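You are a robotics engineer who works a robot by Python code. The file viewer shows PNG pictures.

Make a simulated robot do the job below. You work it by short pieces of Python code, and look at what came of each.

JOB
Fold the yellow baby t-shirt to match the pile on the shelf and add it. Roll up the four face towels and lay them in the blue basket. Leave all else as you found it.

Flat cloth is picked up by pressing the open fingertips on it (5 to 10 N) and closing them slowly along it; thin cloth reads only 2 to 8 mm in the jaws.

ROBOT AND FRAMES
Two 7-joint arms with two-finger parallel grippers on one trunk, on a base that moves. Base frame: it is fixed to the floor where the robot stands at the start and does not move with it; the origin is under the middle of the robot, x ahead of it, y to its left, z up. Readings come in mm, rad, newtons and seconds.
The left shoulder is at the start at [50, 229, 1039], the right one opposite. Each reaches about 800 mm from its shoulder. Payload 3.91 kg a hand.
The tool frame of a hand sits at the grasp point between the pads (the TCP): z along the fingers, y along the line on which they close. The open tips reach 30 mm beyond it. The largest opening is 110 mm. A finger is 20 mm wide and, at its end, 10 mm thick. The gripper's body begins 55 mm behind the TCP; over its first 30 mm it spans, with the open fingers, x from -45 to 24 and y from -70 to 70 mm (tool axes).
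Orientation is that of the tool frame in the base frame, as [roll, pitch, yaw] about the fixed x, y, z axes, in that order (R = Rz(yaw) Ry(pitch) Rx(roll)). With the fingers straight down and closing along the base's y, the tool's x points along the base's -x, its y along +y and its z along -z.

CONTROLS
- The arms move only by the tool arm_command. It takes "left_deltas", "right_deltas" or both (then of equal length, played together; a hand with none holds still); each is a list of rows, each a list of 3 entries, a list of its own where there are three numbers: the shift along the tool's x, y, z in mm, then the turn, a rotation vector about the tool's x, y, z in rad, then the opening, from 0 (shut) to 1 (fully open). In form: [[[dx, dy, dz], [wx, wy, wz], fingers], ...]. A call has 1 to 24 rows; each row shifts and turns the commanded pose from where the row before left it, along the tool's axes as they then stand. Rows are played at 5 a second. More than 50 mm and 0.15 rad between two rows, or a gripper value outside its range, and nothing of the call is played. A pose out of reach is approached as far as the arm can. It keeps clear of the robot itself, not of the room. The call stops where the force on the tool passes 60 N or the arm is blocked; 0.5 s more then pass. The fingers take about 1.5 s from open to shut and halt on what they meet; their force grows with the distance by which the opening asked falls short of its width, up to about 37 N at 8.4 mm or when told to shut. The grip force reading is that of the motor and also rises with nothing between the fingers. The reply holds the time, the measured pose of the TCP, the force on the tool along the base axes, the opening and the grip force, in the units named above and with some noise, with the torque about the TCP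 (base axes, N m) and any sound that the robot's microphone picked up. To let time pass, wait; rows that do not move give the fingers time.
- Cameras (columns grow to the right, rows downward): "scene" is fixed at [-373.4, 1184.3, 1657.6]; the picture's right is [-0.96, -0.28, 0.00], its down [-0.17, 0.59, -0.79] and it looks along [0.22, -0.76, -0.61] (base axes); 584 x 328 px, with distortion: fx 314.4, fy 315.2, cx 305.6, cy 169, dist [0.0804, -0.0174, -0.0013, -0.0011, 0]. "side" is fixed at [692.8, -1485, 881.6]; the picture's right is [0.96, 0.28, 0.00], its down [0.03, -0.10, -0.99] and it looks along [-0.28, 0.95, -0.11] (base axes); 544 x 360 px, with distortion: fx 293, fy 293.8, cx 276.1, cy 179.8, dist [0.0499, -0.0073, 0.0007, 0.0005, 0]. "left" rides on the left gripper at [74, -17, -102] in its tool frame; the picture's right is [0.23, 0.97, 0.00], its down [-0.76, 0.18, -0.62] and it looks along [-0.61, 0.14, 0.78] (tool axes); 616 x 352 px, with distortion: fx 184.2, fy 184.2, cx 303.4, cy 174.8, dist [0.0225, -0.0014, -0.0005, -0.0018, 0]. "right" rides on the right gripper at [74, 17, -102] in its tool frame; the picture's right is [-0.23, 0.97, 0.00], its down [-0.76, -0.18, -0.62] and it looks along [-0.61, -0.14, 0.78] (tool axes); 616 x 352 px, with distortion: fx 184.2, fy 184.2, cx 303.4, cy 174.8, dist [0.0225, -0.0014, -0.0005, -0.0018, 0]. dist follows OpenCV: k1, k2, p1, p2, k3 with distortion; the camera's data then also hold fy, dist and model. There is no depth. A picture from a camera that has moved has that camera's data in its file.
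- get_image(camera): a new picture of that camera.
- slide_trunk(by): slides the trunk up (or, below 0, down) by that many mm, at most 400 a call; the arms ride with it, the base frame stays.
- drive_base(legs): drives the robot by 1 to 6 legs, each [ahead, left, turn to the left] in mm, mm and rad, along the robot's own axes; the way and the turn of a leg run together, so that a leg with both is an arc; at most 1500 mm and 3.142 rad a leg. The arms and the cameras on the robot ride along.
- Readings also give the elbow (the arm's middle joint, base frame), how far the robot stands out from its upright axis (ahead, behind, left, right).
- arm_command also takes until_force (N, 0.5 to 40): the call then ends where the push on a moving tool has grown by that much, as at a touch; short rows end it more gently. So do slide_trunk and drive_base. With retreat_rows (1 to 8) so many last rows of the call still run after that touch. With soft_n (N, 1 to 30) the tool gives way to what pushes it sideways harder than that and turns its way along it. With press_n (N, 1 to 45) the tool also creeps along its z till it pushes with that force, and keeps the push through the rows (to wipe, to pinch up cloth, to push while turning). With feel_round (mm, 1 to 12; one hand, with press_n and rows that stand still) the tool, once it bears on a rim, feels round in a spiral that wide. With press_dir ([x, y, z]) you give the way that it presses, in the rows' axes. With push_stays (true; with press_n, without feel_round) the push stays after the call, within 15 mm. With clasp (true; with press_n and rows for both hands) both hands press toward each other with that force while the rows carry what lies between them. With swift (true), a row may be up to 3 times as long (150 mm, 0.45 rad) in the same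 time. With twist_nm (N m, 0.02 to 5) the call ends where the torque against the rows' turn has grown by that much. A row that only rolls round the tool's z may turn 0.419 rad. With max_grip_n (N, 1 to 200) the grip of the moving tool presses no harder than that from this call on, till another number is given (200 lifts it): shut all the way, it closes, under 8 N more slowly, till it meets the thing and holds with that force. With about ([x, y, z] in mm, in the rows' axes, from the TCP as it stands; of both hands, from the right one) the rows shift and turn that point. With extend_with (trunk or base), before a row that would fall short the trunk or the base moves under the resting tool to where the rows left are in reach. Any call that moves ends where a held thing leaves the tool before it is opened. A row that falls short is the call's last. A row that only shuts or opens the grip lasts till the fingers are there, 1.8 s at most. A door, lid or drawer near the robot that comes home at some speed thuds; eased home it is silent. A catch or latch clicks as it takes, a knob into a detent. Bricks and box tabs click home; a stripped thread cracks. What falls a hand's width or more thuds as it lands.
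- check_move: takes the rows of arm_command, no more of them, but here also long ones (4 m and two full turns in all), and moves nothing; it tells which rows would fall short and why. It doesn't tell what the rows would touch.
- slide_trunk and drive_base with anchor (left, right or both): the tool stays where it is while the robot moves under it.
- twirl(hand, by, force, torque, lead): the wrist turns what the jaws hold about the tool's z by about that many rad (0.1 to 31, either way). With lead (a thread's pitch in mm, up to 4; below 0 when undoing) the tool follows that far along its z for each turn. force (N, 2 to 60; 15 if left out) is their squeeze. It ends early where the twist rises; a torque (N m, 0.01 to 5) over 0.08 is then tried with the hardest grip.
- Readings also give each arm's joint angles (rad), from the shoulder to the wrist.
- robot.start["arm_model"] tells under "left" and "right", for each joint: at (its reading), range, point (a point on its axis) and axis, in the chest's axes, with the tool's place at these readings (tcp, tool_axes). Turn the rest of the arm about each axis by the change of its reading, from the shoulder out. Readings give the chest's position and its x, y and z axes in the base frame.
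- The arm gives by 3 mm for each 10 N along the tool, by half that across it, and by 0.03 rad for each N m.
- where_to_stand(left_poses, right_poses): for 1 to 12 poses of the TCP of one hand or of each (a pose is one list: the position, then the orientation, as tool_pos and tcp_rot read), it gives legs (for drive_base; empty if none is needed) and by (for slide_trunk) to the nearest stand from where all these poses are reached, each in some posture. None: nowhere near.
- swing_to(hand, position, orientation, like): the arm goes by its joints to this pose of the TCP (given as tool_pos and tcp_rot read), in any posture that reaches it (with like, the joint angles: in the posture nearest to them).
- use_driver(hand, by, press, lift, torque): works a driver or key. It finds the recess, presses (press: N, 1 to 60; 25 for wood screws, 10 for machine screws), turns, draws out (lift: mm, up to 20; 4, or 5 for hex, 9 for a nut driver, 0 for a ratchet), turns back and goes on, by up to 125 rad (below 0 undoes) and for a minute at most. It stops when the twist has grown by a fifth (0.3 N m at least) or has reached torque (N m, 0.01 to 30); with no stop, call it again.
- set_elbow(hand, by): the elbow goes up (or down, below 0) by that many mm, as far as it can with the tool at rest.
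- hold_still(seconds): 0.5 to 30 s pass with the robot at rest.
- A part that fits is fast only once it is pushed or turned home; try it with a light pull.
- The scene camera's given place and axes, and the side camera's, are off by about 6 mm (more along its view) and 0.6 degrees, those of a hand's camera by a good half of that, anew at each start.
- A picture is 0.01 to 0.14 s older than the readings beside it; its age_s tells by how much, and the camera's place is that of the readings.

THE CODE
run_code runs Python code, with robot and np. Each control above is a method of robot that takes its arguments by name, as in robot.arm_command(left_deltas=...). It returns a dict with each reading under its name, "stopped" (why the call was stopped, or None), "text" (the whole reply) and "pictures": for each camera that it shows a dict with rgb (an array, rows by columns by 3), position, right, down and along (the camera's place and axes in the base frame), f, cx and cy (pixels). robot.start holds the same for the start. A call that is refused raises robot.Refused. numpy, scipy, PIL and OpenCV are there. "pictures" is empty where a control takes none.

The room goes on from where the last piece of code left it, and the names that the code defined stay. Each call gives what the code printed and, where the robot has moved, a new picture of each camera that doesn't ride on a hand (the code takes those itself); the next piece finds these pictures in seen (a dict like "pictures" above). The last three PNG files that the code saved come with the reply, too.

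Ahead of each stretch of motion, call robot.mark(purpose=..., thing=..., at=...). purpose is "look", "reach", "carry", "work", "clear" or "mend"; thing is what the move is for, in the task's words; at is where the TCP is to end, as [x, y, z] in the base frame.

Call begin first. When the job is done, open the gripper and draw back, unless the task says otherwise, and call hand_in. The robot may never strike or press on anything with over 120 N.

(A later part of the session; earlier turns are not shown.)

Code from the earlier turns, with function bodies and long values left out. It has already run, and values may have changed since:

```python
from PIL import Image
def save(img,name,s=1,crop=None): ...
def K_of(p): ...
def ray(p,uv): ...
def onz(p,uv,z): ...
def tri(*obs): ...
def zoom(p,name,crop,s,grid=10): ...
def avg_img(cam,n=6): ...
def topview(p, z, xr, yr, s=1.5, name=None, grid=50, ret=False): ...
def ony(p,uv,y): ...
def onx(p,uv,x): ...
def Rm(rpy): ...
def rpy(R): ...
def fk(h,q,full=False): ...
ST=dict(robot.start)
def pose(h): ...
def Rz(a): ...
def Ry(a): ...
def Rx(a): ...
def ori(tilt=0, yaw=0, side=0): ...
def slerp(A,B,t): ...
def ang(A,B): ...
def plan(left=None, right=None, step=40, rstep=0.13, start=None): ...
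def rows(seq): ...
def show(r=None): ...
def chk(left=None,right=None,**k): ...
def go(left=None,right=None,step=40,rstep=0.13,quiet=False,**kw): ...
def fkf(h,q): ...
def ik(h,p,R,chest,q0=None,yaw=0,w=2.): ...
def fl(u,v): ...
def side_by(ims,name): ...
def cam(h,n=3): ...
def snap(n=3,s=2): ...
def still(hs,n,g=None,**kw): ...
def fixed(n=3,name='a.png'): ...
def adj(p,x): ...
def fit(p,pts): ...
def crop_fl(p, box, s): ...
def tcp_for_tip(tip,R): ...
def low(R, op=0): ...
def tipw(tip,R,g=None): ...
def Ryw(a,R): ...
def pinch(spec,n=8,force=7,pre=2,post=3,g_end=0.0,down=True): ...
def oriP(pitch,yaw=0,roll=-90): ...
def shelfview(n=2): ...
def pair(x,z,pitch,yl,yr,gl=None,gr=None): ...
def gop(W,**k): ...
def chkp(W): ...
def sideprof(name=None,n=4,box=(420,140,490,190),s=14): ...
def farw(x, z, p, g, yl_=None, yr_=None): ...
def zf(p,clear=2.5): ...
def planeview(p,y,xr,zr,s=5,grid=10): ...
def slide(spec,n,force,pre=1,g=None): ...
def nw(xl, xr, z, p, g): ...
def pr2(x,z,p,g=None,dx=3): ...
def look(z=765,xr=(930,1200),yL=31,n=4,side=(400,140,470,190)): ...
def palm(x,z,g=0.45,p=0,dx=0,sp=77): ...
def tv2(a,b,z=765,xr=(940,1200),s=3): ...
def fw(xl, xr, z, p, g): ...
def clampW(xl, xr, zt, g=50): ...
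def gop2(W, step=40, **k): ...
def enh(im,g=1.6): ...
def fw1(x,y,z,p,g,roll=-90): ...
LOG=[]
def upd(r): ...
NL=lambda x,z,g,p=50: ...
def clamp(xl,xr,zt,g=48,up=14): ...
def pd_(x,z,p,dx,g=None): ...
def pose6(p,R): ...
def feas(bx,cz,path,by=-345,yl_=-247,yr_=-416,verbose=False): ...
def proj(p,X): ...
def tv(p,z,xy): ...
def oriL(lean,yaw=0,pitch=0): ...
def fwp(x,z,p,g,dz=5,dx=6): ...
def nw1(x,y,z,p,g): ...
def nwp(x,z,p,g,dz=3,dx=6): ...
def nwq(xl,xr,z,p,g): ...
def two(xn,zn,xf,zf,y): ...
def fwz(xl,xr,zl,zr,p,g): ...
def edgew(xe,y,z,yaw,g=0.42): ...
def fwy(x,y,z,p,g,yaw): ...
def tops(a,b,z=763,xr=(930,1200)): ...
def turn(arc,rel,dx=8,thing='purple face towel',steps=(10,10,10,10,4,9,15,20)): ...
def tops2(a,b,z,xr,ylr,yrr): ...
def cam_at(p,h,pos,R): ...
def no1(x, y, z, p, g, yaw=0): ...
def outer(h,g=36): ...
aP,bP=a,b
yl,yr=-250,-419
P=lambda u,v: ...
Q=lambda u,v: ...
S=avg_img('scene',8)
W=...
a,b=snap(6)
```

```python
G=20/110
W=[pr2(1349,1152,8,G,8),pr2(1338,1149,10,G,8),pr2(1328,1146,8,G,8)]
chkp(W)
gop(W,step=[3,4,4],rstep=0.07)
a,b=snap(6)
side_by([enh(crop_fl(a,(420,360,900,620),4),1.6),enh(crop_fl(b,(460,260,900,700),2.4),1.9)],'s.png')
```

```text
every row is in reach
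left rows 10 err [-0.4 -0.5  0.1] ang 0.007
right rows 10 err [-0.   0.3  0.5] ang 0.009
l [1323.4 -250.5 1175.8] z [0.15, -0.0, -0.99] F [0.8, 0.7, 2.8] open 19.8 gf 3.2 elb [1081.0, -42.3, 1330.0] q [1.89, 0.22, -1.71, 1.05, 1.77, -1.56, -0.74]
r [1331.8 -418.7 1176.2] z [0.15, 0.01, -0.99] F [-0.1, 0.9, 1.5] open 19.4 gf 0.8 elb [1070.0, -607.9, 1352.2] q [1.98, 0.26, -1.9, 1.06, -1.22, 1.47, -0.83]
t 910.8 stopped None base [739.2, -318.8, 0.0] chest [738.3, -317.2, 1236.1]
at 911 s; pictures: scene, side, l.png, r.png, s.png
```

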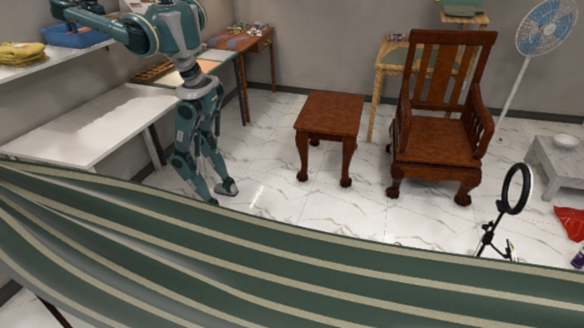

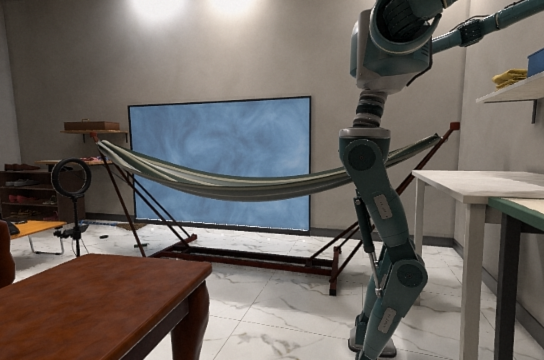

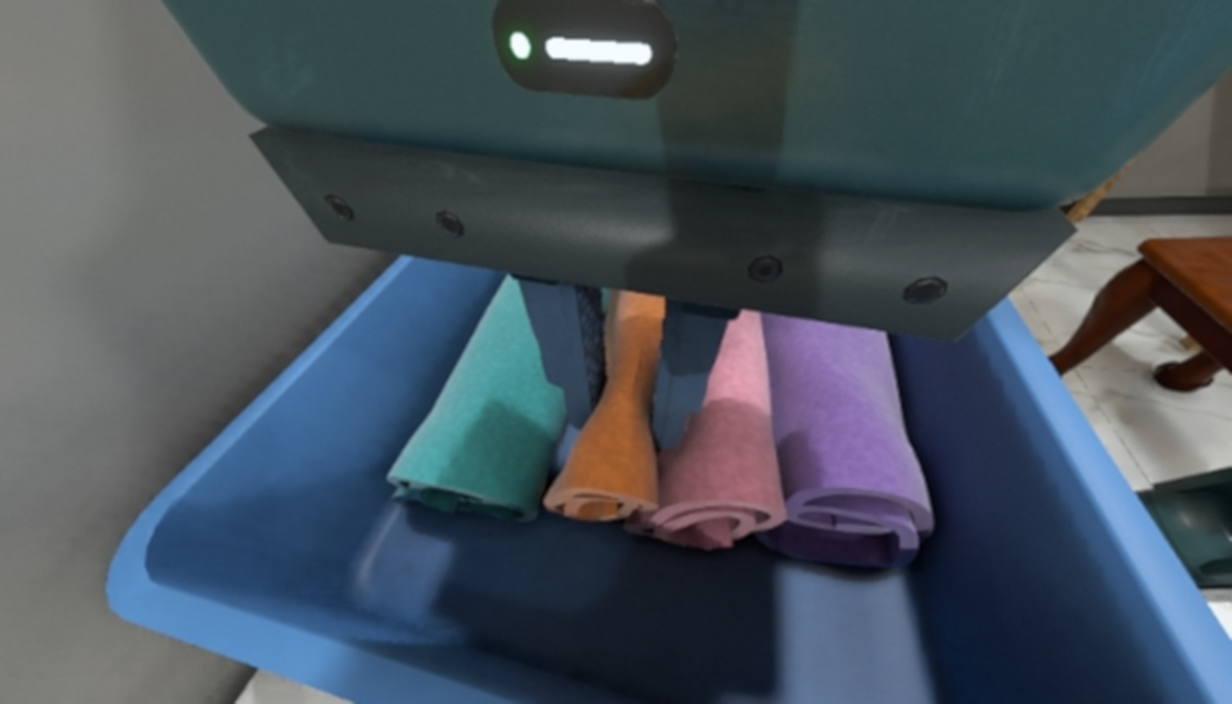

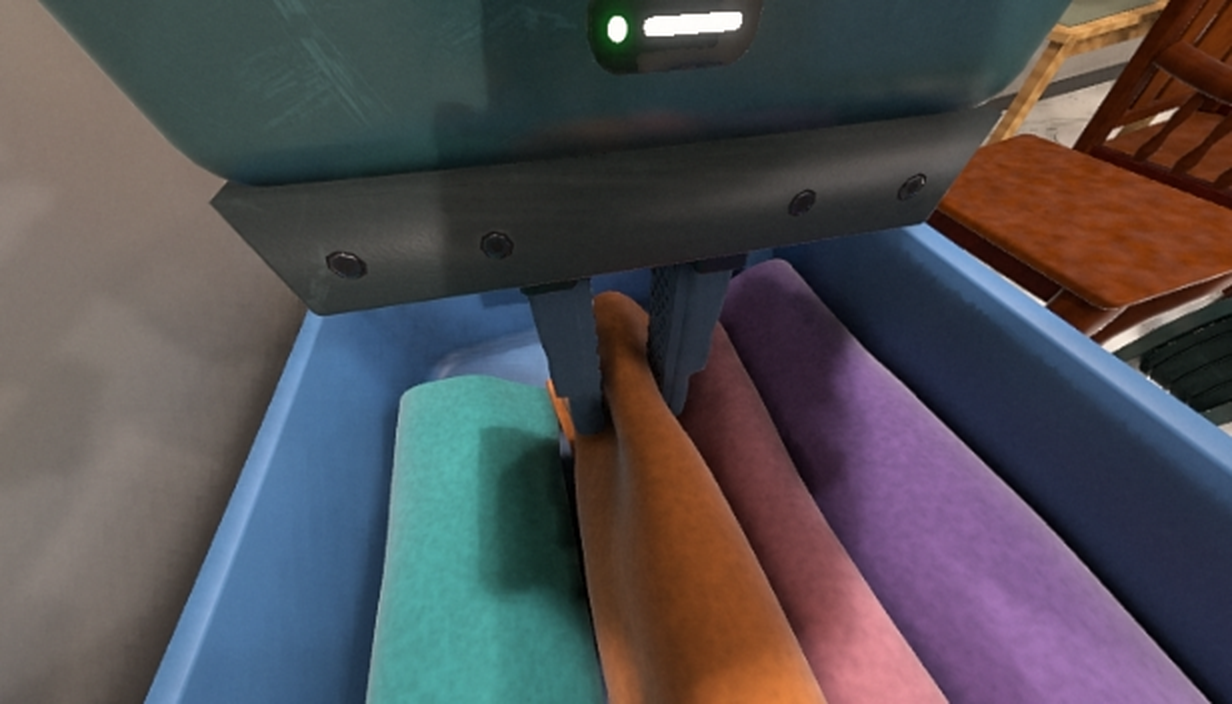

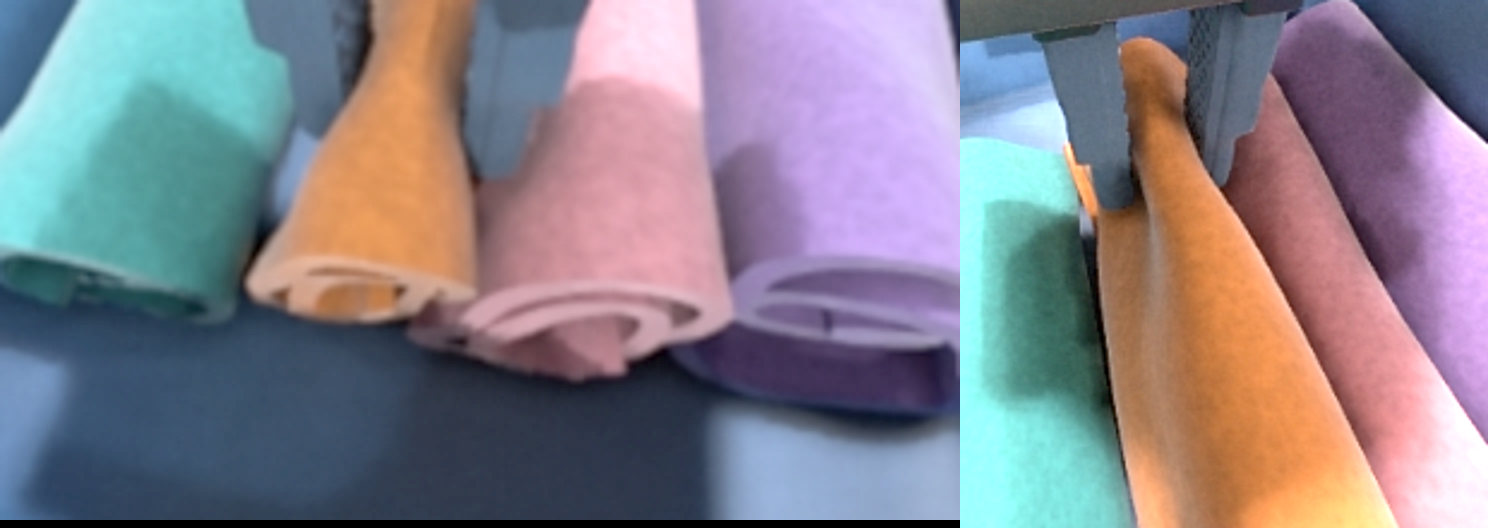

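```python
W=[pr2(1332,1143,3,G,8),pr2(1344,1142,0,G,8)]
chkp(W)
gop(W,step=[3,3.5],rstep=0.05)
a,b=snap(6)
side_by([enh(crop_fl(a,(400,360,920,620),3.8),1.6),enh(crop_fl(b,(460,260,900,700),2.4),1.9)],'s.png')
```

```text
every row is in reach
left rows 7 err [ 0.3  1.  -0.3] ang 0.007
right rows 7 err [-1.   0.3  0.3] ang 0.004
l [1344.3 -249.  1171.7] z [0.01, -0.0, -1.0] F [-0.1, 0.2, 2.0] open 19.8 gf 2.7 elb [1089.2, -96.0, 1314.1] q [1.83, 0.04, -1.7, 0.64, 1.82, -1.71, -0.97]
r [1351.  -418.7 1172.3] z [-0.0, -0.0, -1.0] F [-0.9, 0.9, 1.3] open 19.4 gf 1.4 elb [1085.0, -551.9, 1327.9] q [1.89, 0.08, -1.89, 0.64, -1.15, 1.66, -1.04]
t 913.3 stopped None base [739.2, -318.8, 0.0] chest [738.1, -317.1, 1236.1]
at 913 s; pictures: scene, side, l.png, r.png, s.png
```

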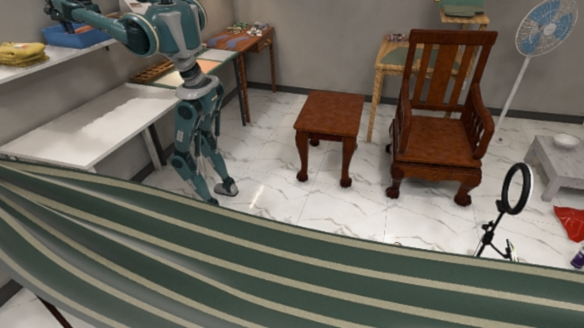

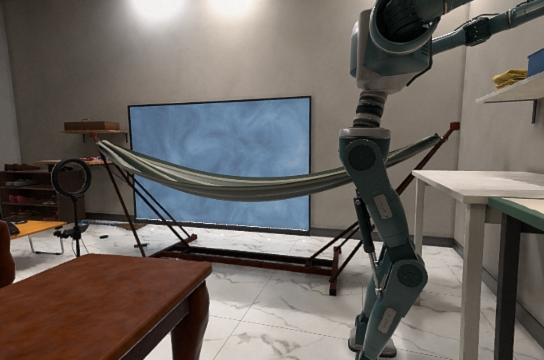

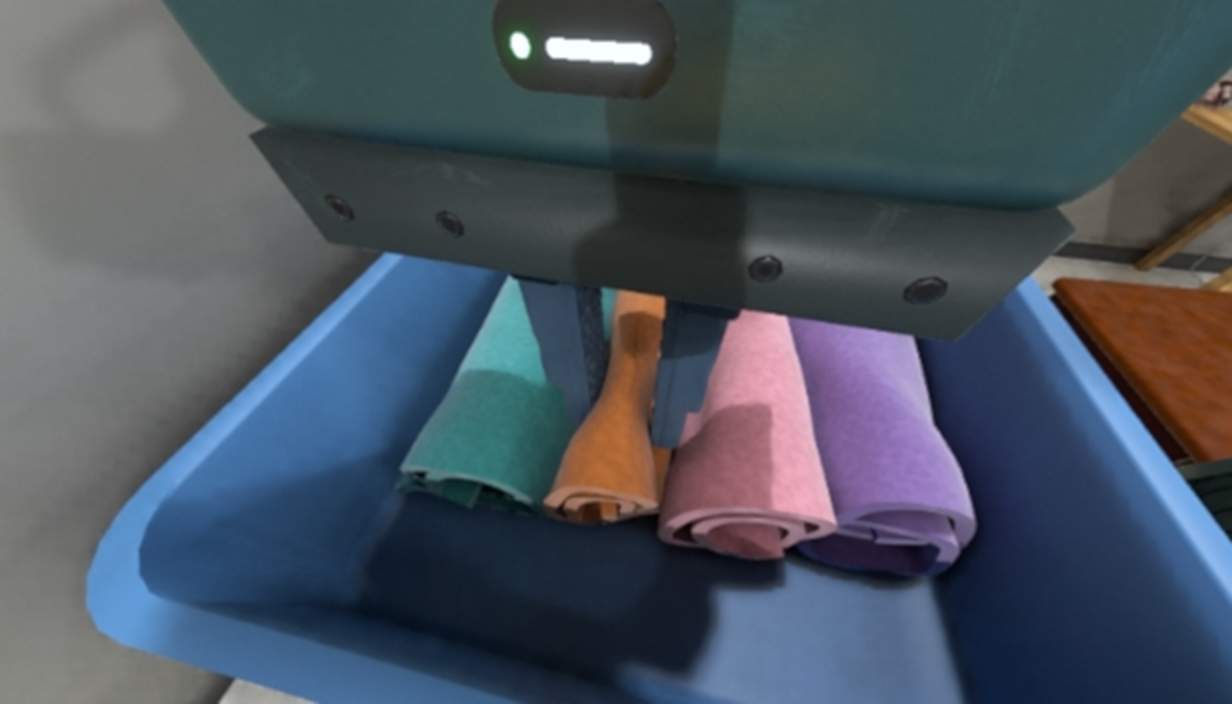

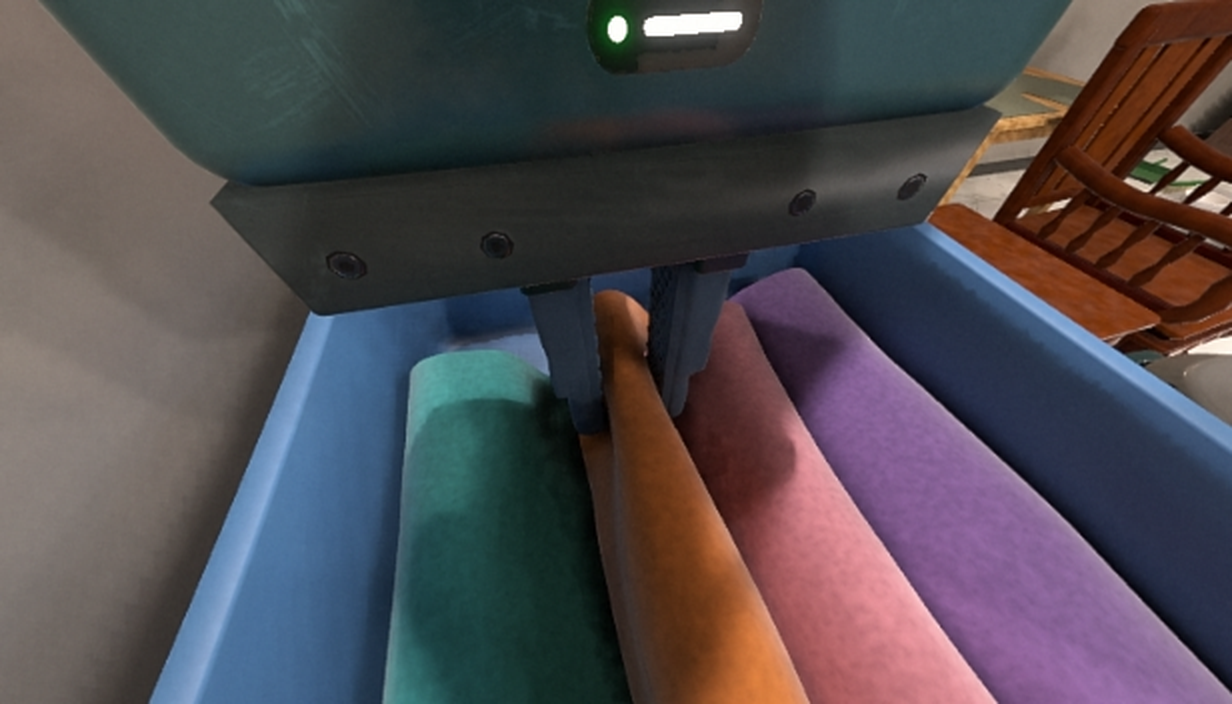

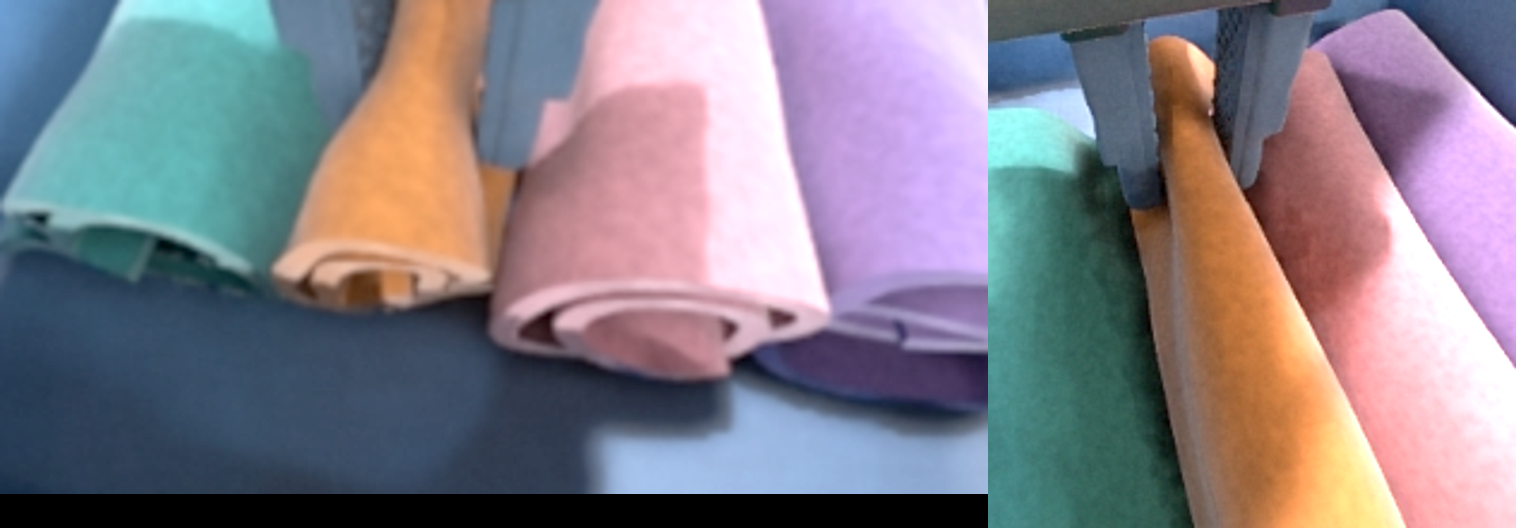

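```python
robot.mark(purpose='clear',thing='orange face towel',at=[1340,-250,1235])
W=[pr2(1343,1140,0,28/110,8),pr2(1342,1140,1,42/110,8),pr2(1342,1158,2,46/110,8),pr2(1342,1178,3,52/110,8),pr2(1340,1205,6,60/110,8)]
chkp(W)
gop(W,step=[1.2,0.4,4,6,12],rstep=0.05)
a,b=snap(8)
side_by([enh(crop_fl(a,(440,400,940,640),3.8),1.6),enh(crop_fl(b,(460,300,900,700),2.4),1.9)],'s.png')
side_by([enh(topview(a,1140,(1210,1440),(-380,-170),s=3.4,grid=20),1.4),enh(topview(b,1140,(1210,1440),(-500,-290),s=3.4,grid=20),1.7)],'t.png')
```

```text
every row is in reach
left rows 18 err [ 0.3 -0.5  0.2] ang 0.006
right rows 18 err [ 1.2 -0.1 -0.5] ang 0.005
l [1337.2 -250.5 1235. ] z [0.1, 0.01, -0.99] F [0.1, 0.7, 1.3] open 60.7 gf 0.2 elb [1076.9, -87.0, 1350.1] q [1.96, 0.07, -1.69, 0.72, 1.83, -1.72, -0.92]
r [1346.1 -419.1 1234.3] z [0.11, -0.0, -0.99] F [0.1, 0.3, 0.0] open 60.3 gf 0.1 elb [1071.0, -566.0, 1361.9] q [2.01, 0.12, -1.86, 0.73, -1.17, 1.66, -0.99]
t 917.6 stopped None base [739.2, -318.8, 0.0] chest [738.4, -317.2, 1236.0]
at 918 s; pictures: scene, side, r.png, s.png, t.png
```

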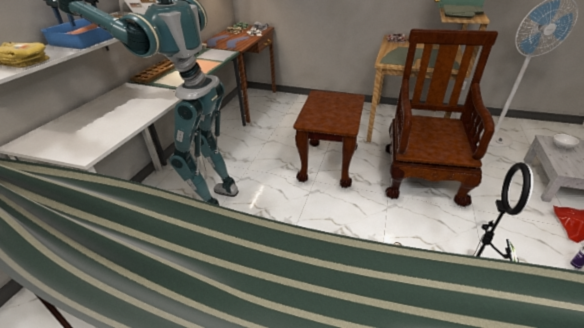

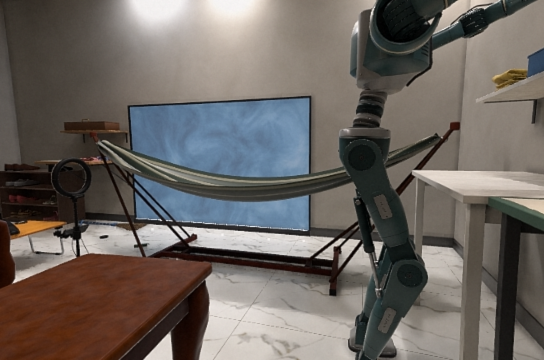

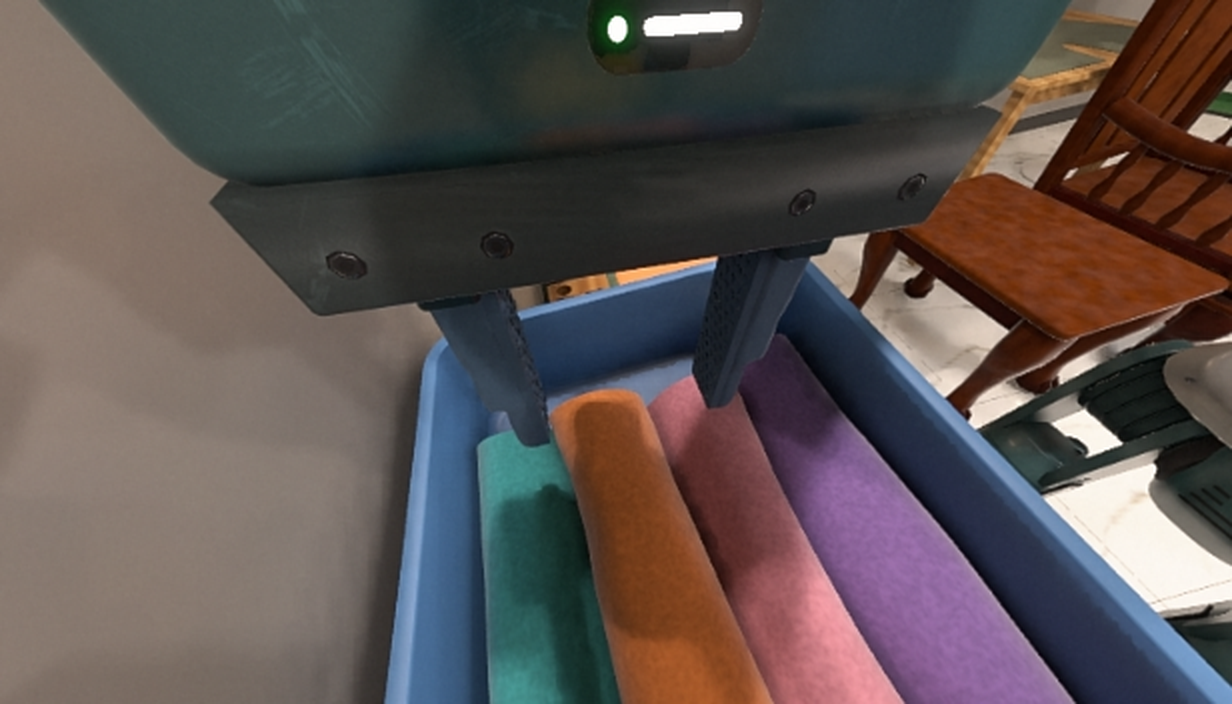

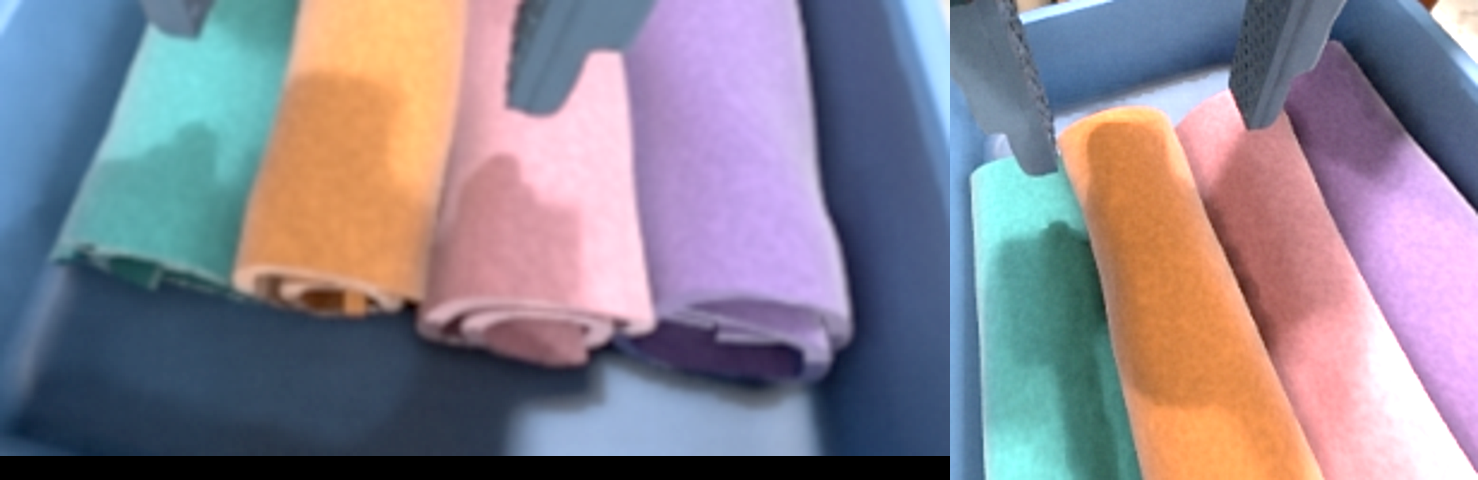

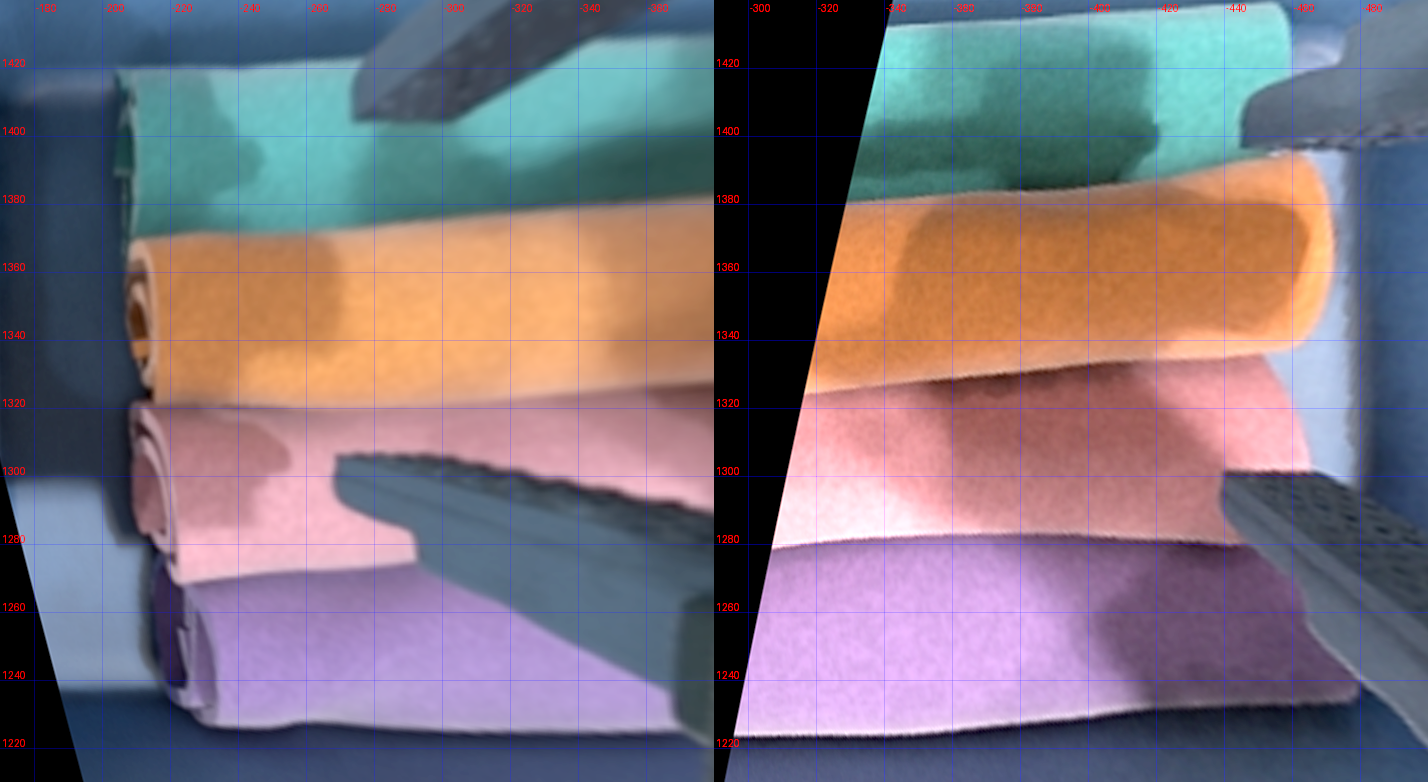

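```python
robot.mark(purpose='clear',thing='blue basket',at=[1285,-150,1255])
W=[(tipw((1295,-150,1228),oriP(14),0.8),tipw((1300,-400,1240),oriP(14),0.8))]
chkp(W)
gop(W,step=25)
a,b=snap(10)
enh(planeview(a,-211,(1210,1440),(1100,1200),s=6,grid=10),1.7).save('t.png')
```

```text
every row is in reach
left rows 5 err [-0.4 -0.3 -0.2] ang 0.004
right rows 5 err [-0.4 -0.4  0.8] ang 0.007
l [1287.3 -150.3 1256.9] z [0.24, -0.0, -0.97] F [0.3, 0.8, 1.5] open 87.8 gf 0.1 elb [1032.9, 53.0, 1364.8] q [2.07, 0.54, -1.68, 1.35, 1.78, -1.63, -0.76]
r [1292.3 -400.4 1269.9] z [0.24, 0.01, -0.97] F [-0.2, 0.2, 0.3] open 88.0 gf 0.1 elb [1040.1, -612.8, 1404.0] q [2.18, 0.28, -1.86, 1.18, -1.17, 1.54, -0.73]
t 919.1 stopped None base [739.2, -318.8, 0.0] chest [738.3, -317.2, 1235.2]
at 919 s; pictures: scene, side, l.png, r.png, t.png
```

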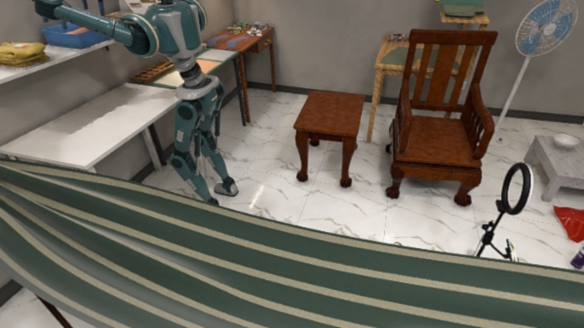

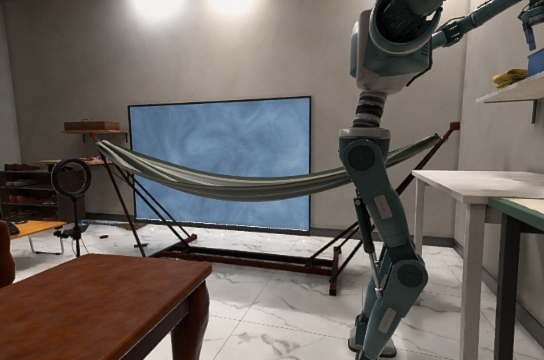

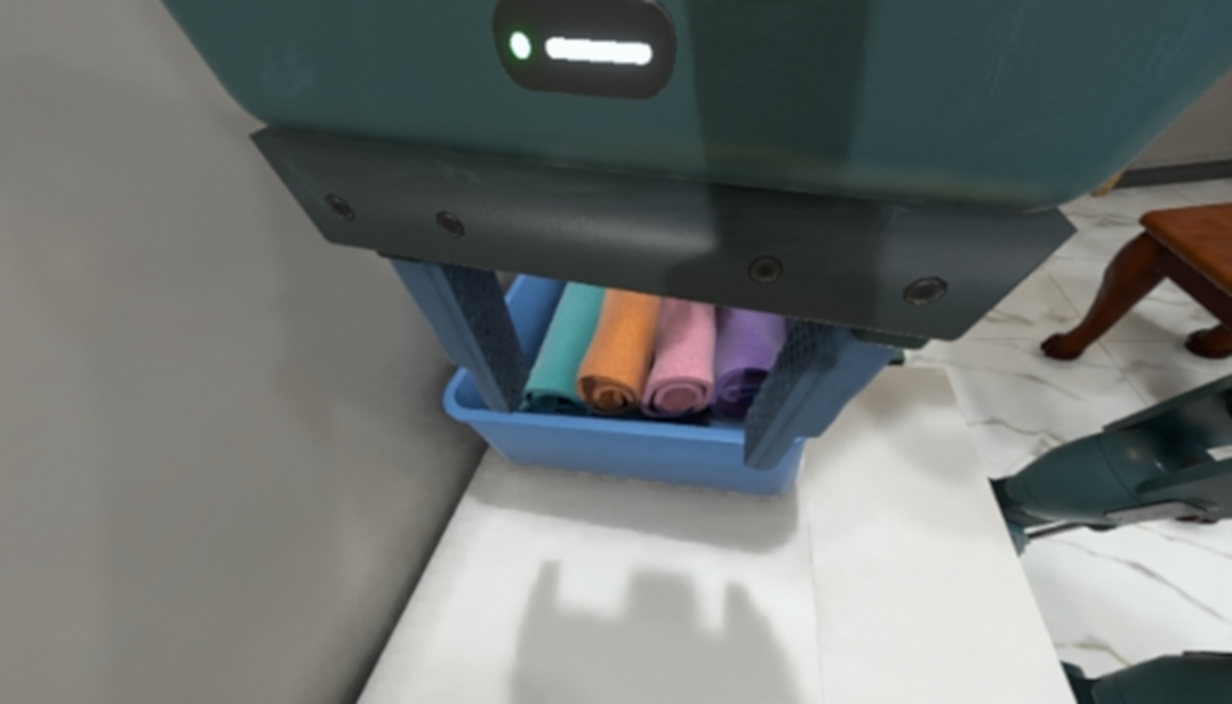

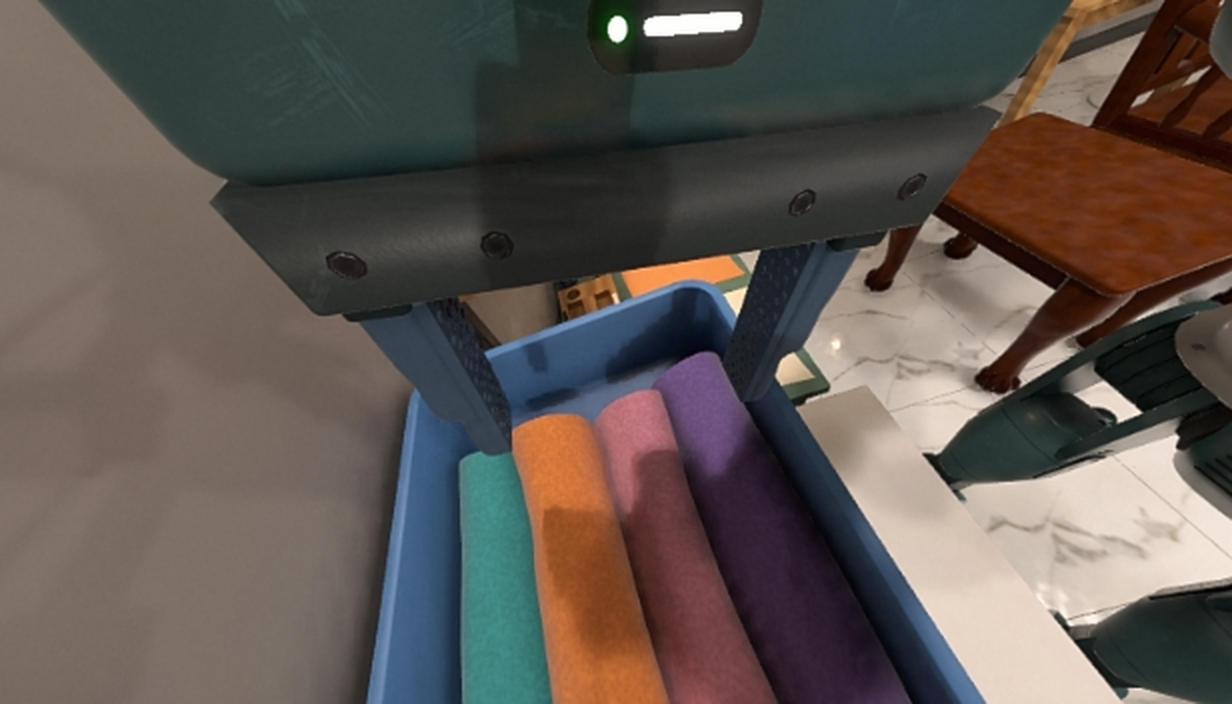

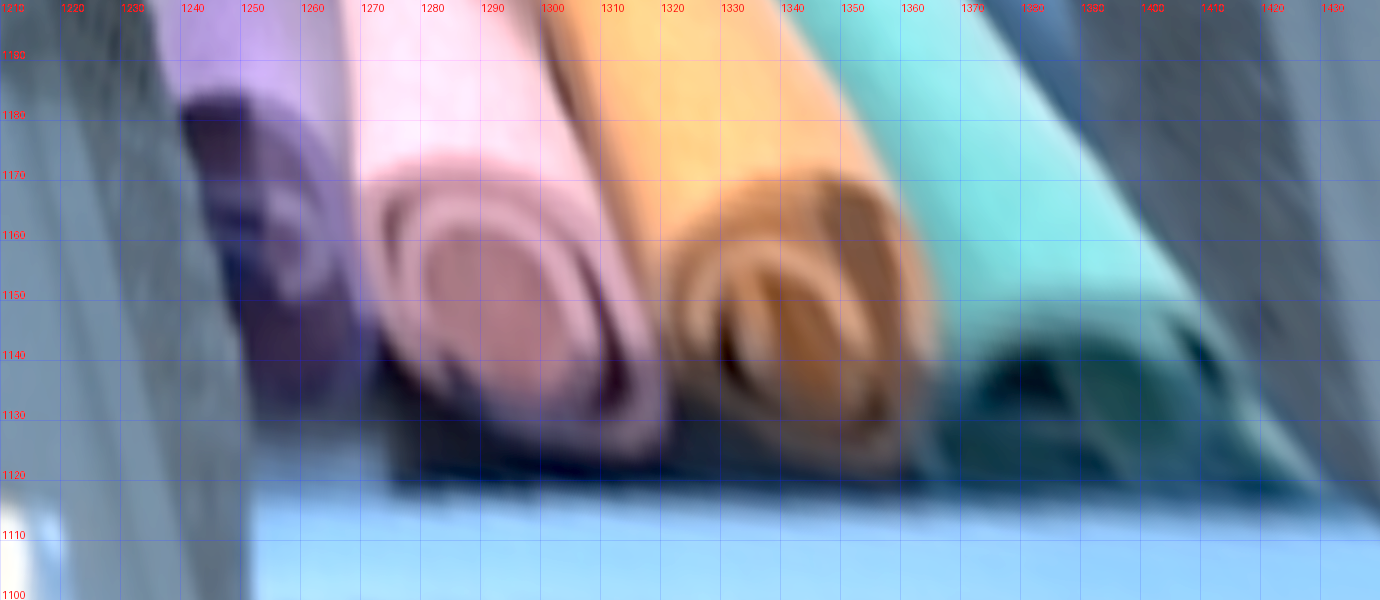

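```python
W=[(tipw((1185,-200,1268),oriP(38),1.0),tipw((1191,-409,1268),oriP(38),1.0))]
print(W)
print(chkp(W))
```

```text
[((array([1166.5, -200. , 1291.6]), array([[-0. ,  0.8,  0.6],
       [ 1. ,  0. ,  0. ],
       [-0. ,  0.6, -0.8]]), 1.0), (array([1172.5, -409. , 1291.6]), array([[-0. ,  0.8,  0.6],
       [ 1. ,  0. ,  0. ],
       [-0. ,  0.6, -0.8]]), 1.0))]
every row is in reach
None
at 919 s; pictures: scene, side
```

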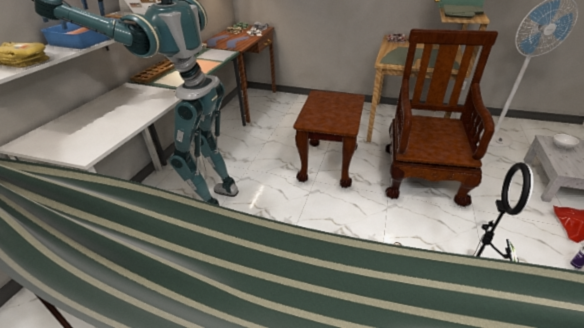

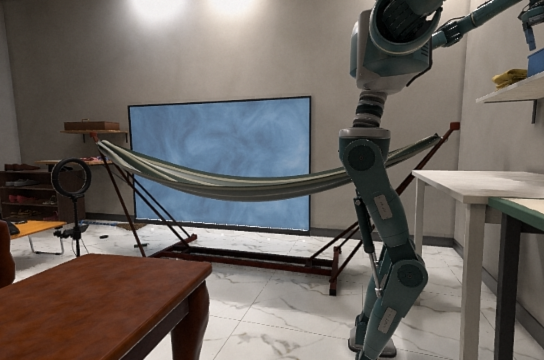

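```python
robot.mark(purpose='clear',thing='blue basket',at=[1172,-409,1292])
r=gop(W,step=30)
print({k:ST[k] for k in ST if k in('stopped','time')})
try: show()
except Exception as e: print(e)
L=robot.get_image(camera='left')['pictures']['left'];R_=robot.get_image(camera='right')['pictures']['right']
Image.fromarray(L['rgb']).resize((1232,704),Image.BICUBIC).save('l.png')
Image.fromarray(R_['rgb']).resize((1232,704),Image.BICUBIC).save('r.png')
```

```text
left rows 5 err [0.3 0.4 0.3] ang 0.006
right rows 5 err [ 0.8  0.1 -0.7] ang 0.002
l [1166.8 -199.6 1291.9] z [0.61, 0.0, -0.79] F [0.2, 1.3, 1.4] open 110.0 gf 0.1 elb [984.1, 90.1, 1397.9] q [2.27, 0.68, -1.6, 2.05, 1.59, -1.55, -0.2]
r [1173.3 -408.9 1290.9] z [0.61, 0.0, -0.79] F [-0.1, 0.6, 0.2] open 110.0 gf 0.1 elb [959.1, -693.0, 1449.0] q [2.49, 0.55, -1.87, 1.99, -1.43, 1.34, -0.18]
t 921.1 stopped None base [739.2, -318.8, 0.0] chest [738.5, -317.2, 1235.3]
{'stopped': None}
l [1166.8 -199.6 1291.9] z [0.61, 0.0, -0.79] F [0.2, 1.3, 1.4] open 110.0 gf 0.1 elb [984.1, 90.1, 1397.9] q [2.27, 0.68, -1.6, 2.05, 1.59, -1.55, -0.2]
r [1173.3 -408.9 1290.9] z [0.61, 0.0, -0.79] F [-0.1, 0.6, 0.2] open 110.0 gf 0.1 elb [959.1, -693.0, 1449.0] q [2.49, 0.55, -1.87, 1.99, -1.43, 1.34, -0.18]
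t 921.1 stopped None base [739.2, -318.8, 0.0] chest [738.5, -317.2, 1235.3]
at 921 s; pictures: scene, side, l.png, r.png
```

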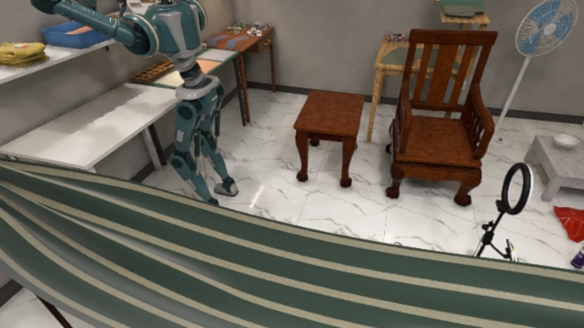

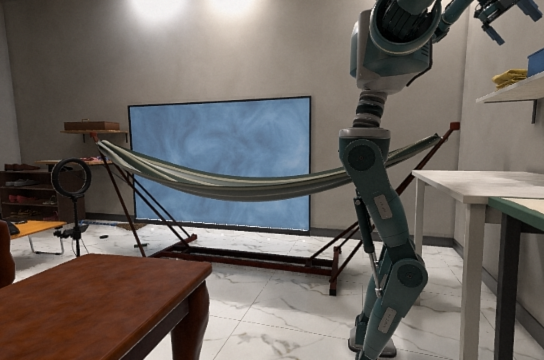

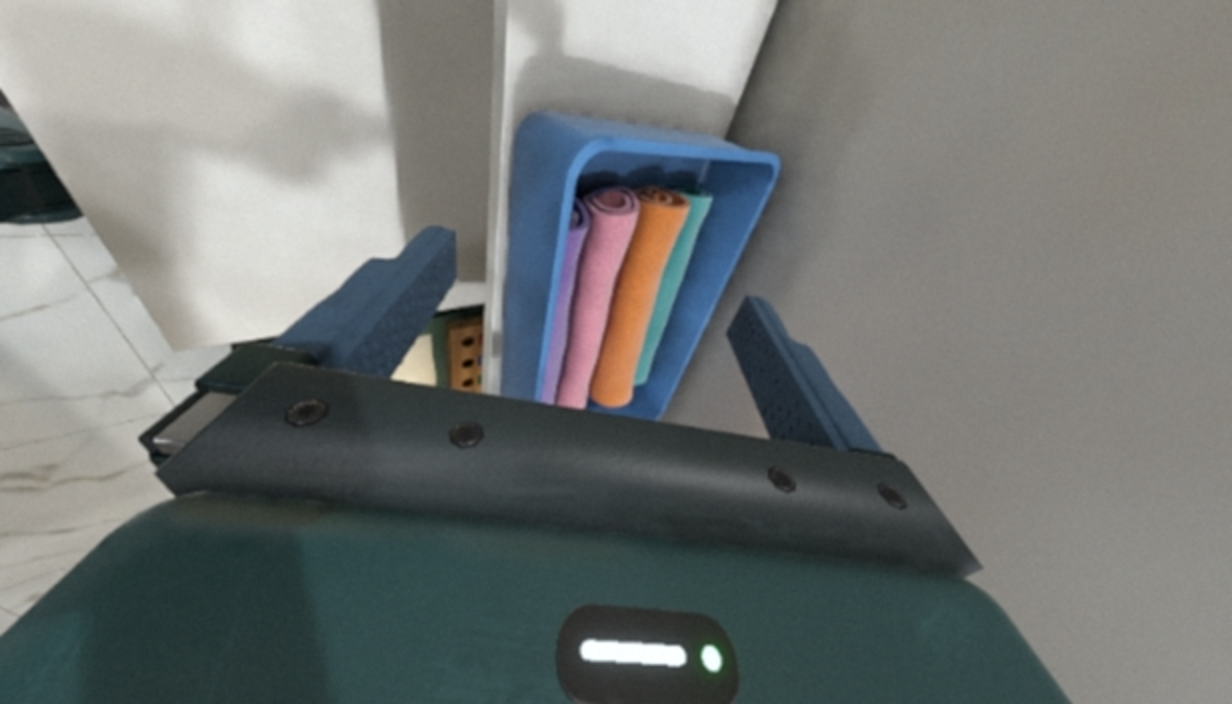

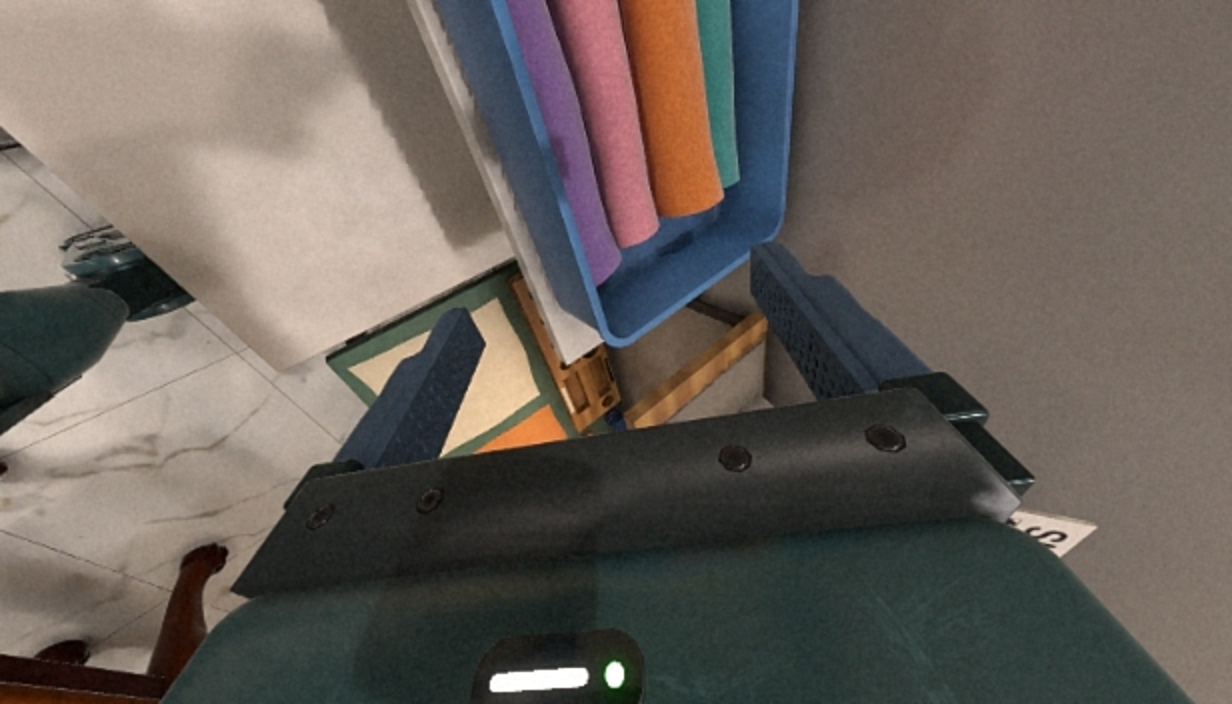

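```python
show()
S,D=fixed(4,'a.png')
Image.fromarray(S['rgb']).crop((0,10,130,90)).resize((1300,800),Image.BICUBIC).save('b.png')
print(LOG[-1][:1500])
```

```text
l [1166.8 -199.6 1291.9] z [0.61, 0.0, -0.79] F [0.2, 1.3, 1.4] open 110.0 gf 0.1 elb [984.1, 90.1, 1397.9] q [2.27, 0.68, -1.6, 2.05, 1.59, -1.55, -0.2]
r [1173.3 -408.9 1290.9] z [0.61, 0.0, -0.79] F [-0.1, 0.6, 0.2] open 110.0 gf 0.1 elb [959.1, -693.0, 1449.0] q [2.49, 0.55, -1.87, 1.99, -1.43, 1.34, -0.18]
t 921.1 stopped None base [739.2, -318.8, 0.0] chest [738.5, -317.2, 1235.3]
t: 921.1
left_tool_pos: [1166.8, -199.6, 1291.9]
left_tcp_rot: [2.484, -0.002, 1.572]
left_contact_force: [0.2, 1.3, 1.4]
left_ft_torque: [-0.13, 0.14, -0.02]
left_opening: 110.0
left_grip_force: 0.1
left_joint angles: [2.267, 0.677, -1.602, 2.047, 1.593, -1.553, -0.201]
left_elbow: [984.1, 90.1, 1397.9]
right_tool_pos: [1173.3, -408.9, 1290.9]
right_tcp_rot: [2.48, 0.0, 1.571]
right_contact_force: [-0.1, 0.6, 0.2]
right_ft_torque: [-0.04, 0.01, -0.04]
right_opening: 110.0
right_grip_force: 0.1
right_joint angles: [2.489, 0.553, -1.866, 1.993, -1.433, 1.339, -0.182]
right_elbow: [959.1, -693.0, 1449.0]
left joints allow a turn about the tool's z of: [2.793, -3.142]
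right joints allow a turn about the tool's z of: [3.316, -2.793]
trunk travel left (down, up): [-455.0, 48.0]
robot x, y, heading: [739.2, -318.8, 0.0]
stands out: [510.0, 300.0, 460.0, 440.0]
chest position: [738.5, -317.2, 1235.3]
chest axes: [[1.0, -0.0014, -0.0002], [0.0014, 1.0, 0.0], [0.0002, 0.0, 1.0]]
stops so far: 1
at 921 s; pictures: a.png, b.png
```

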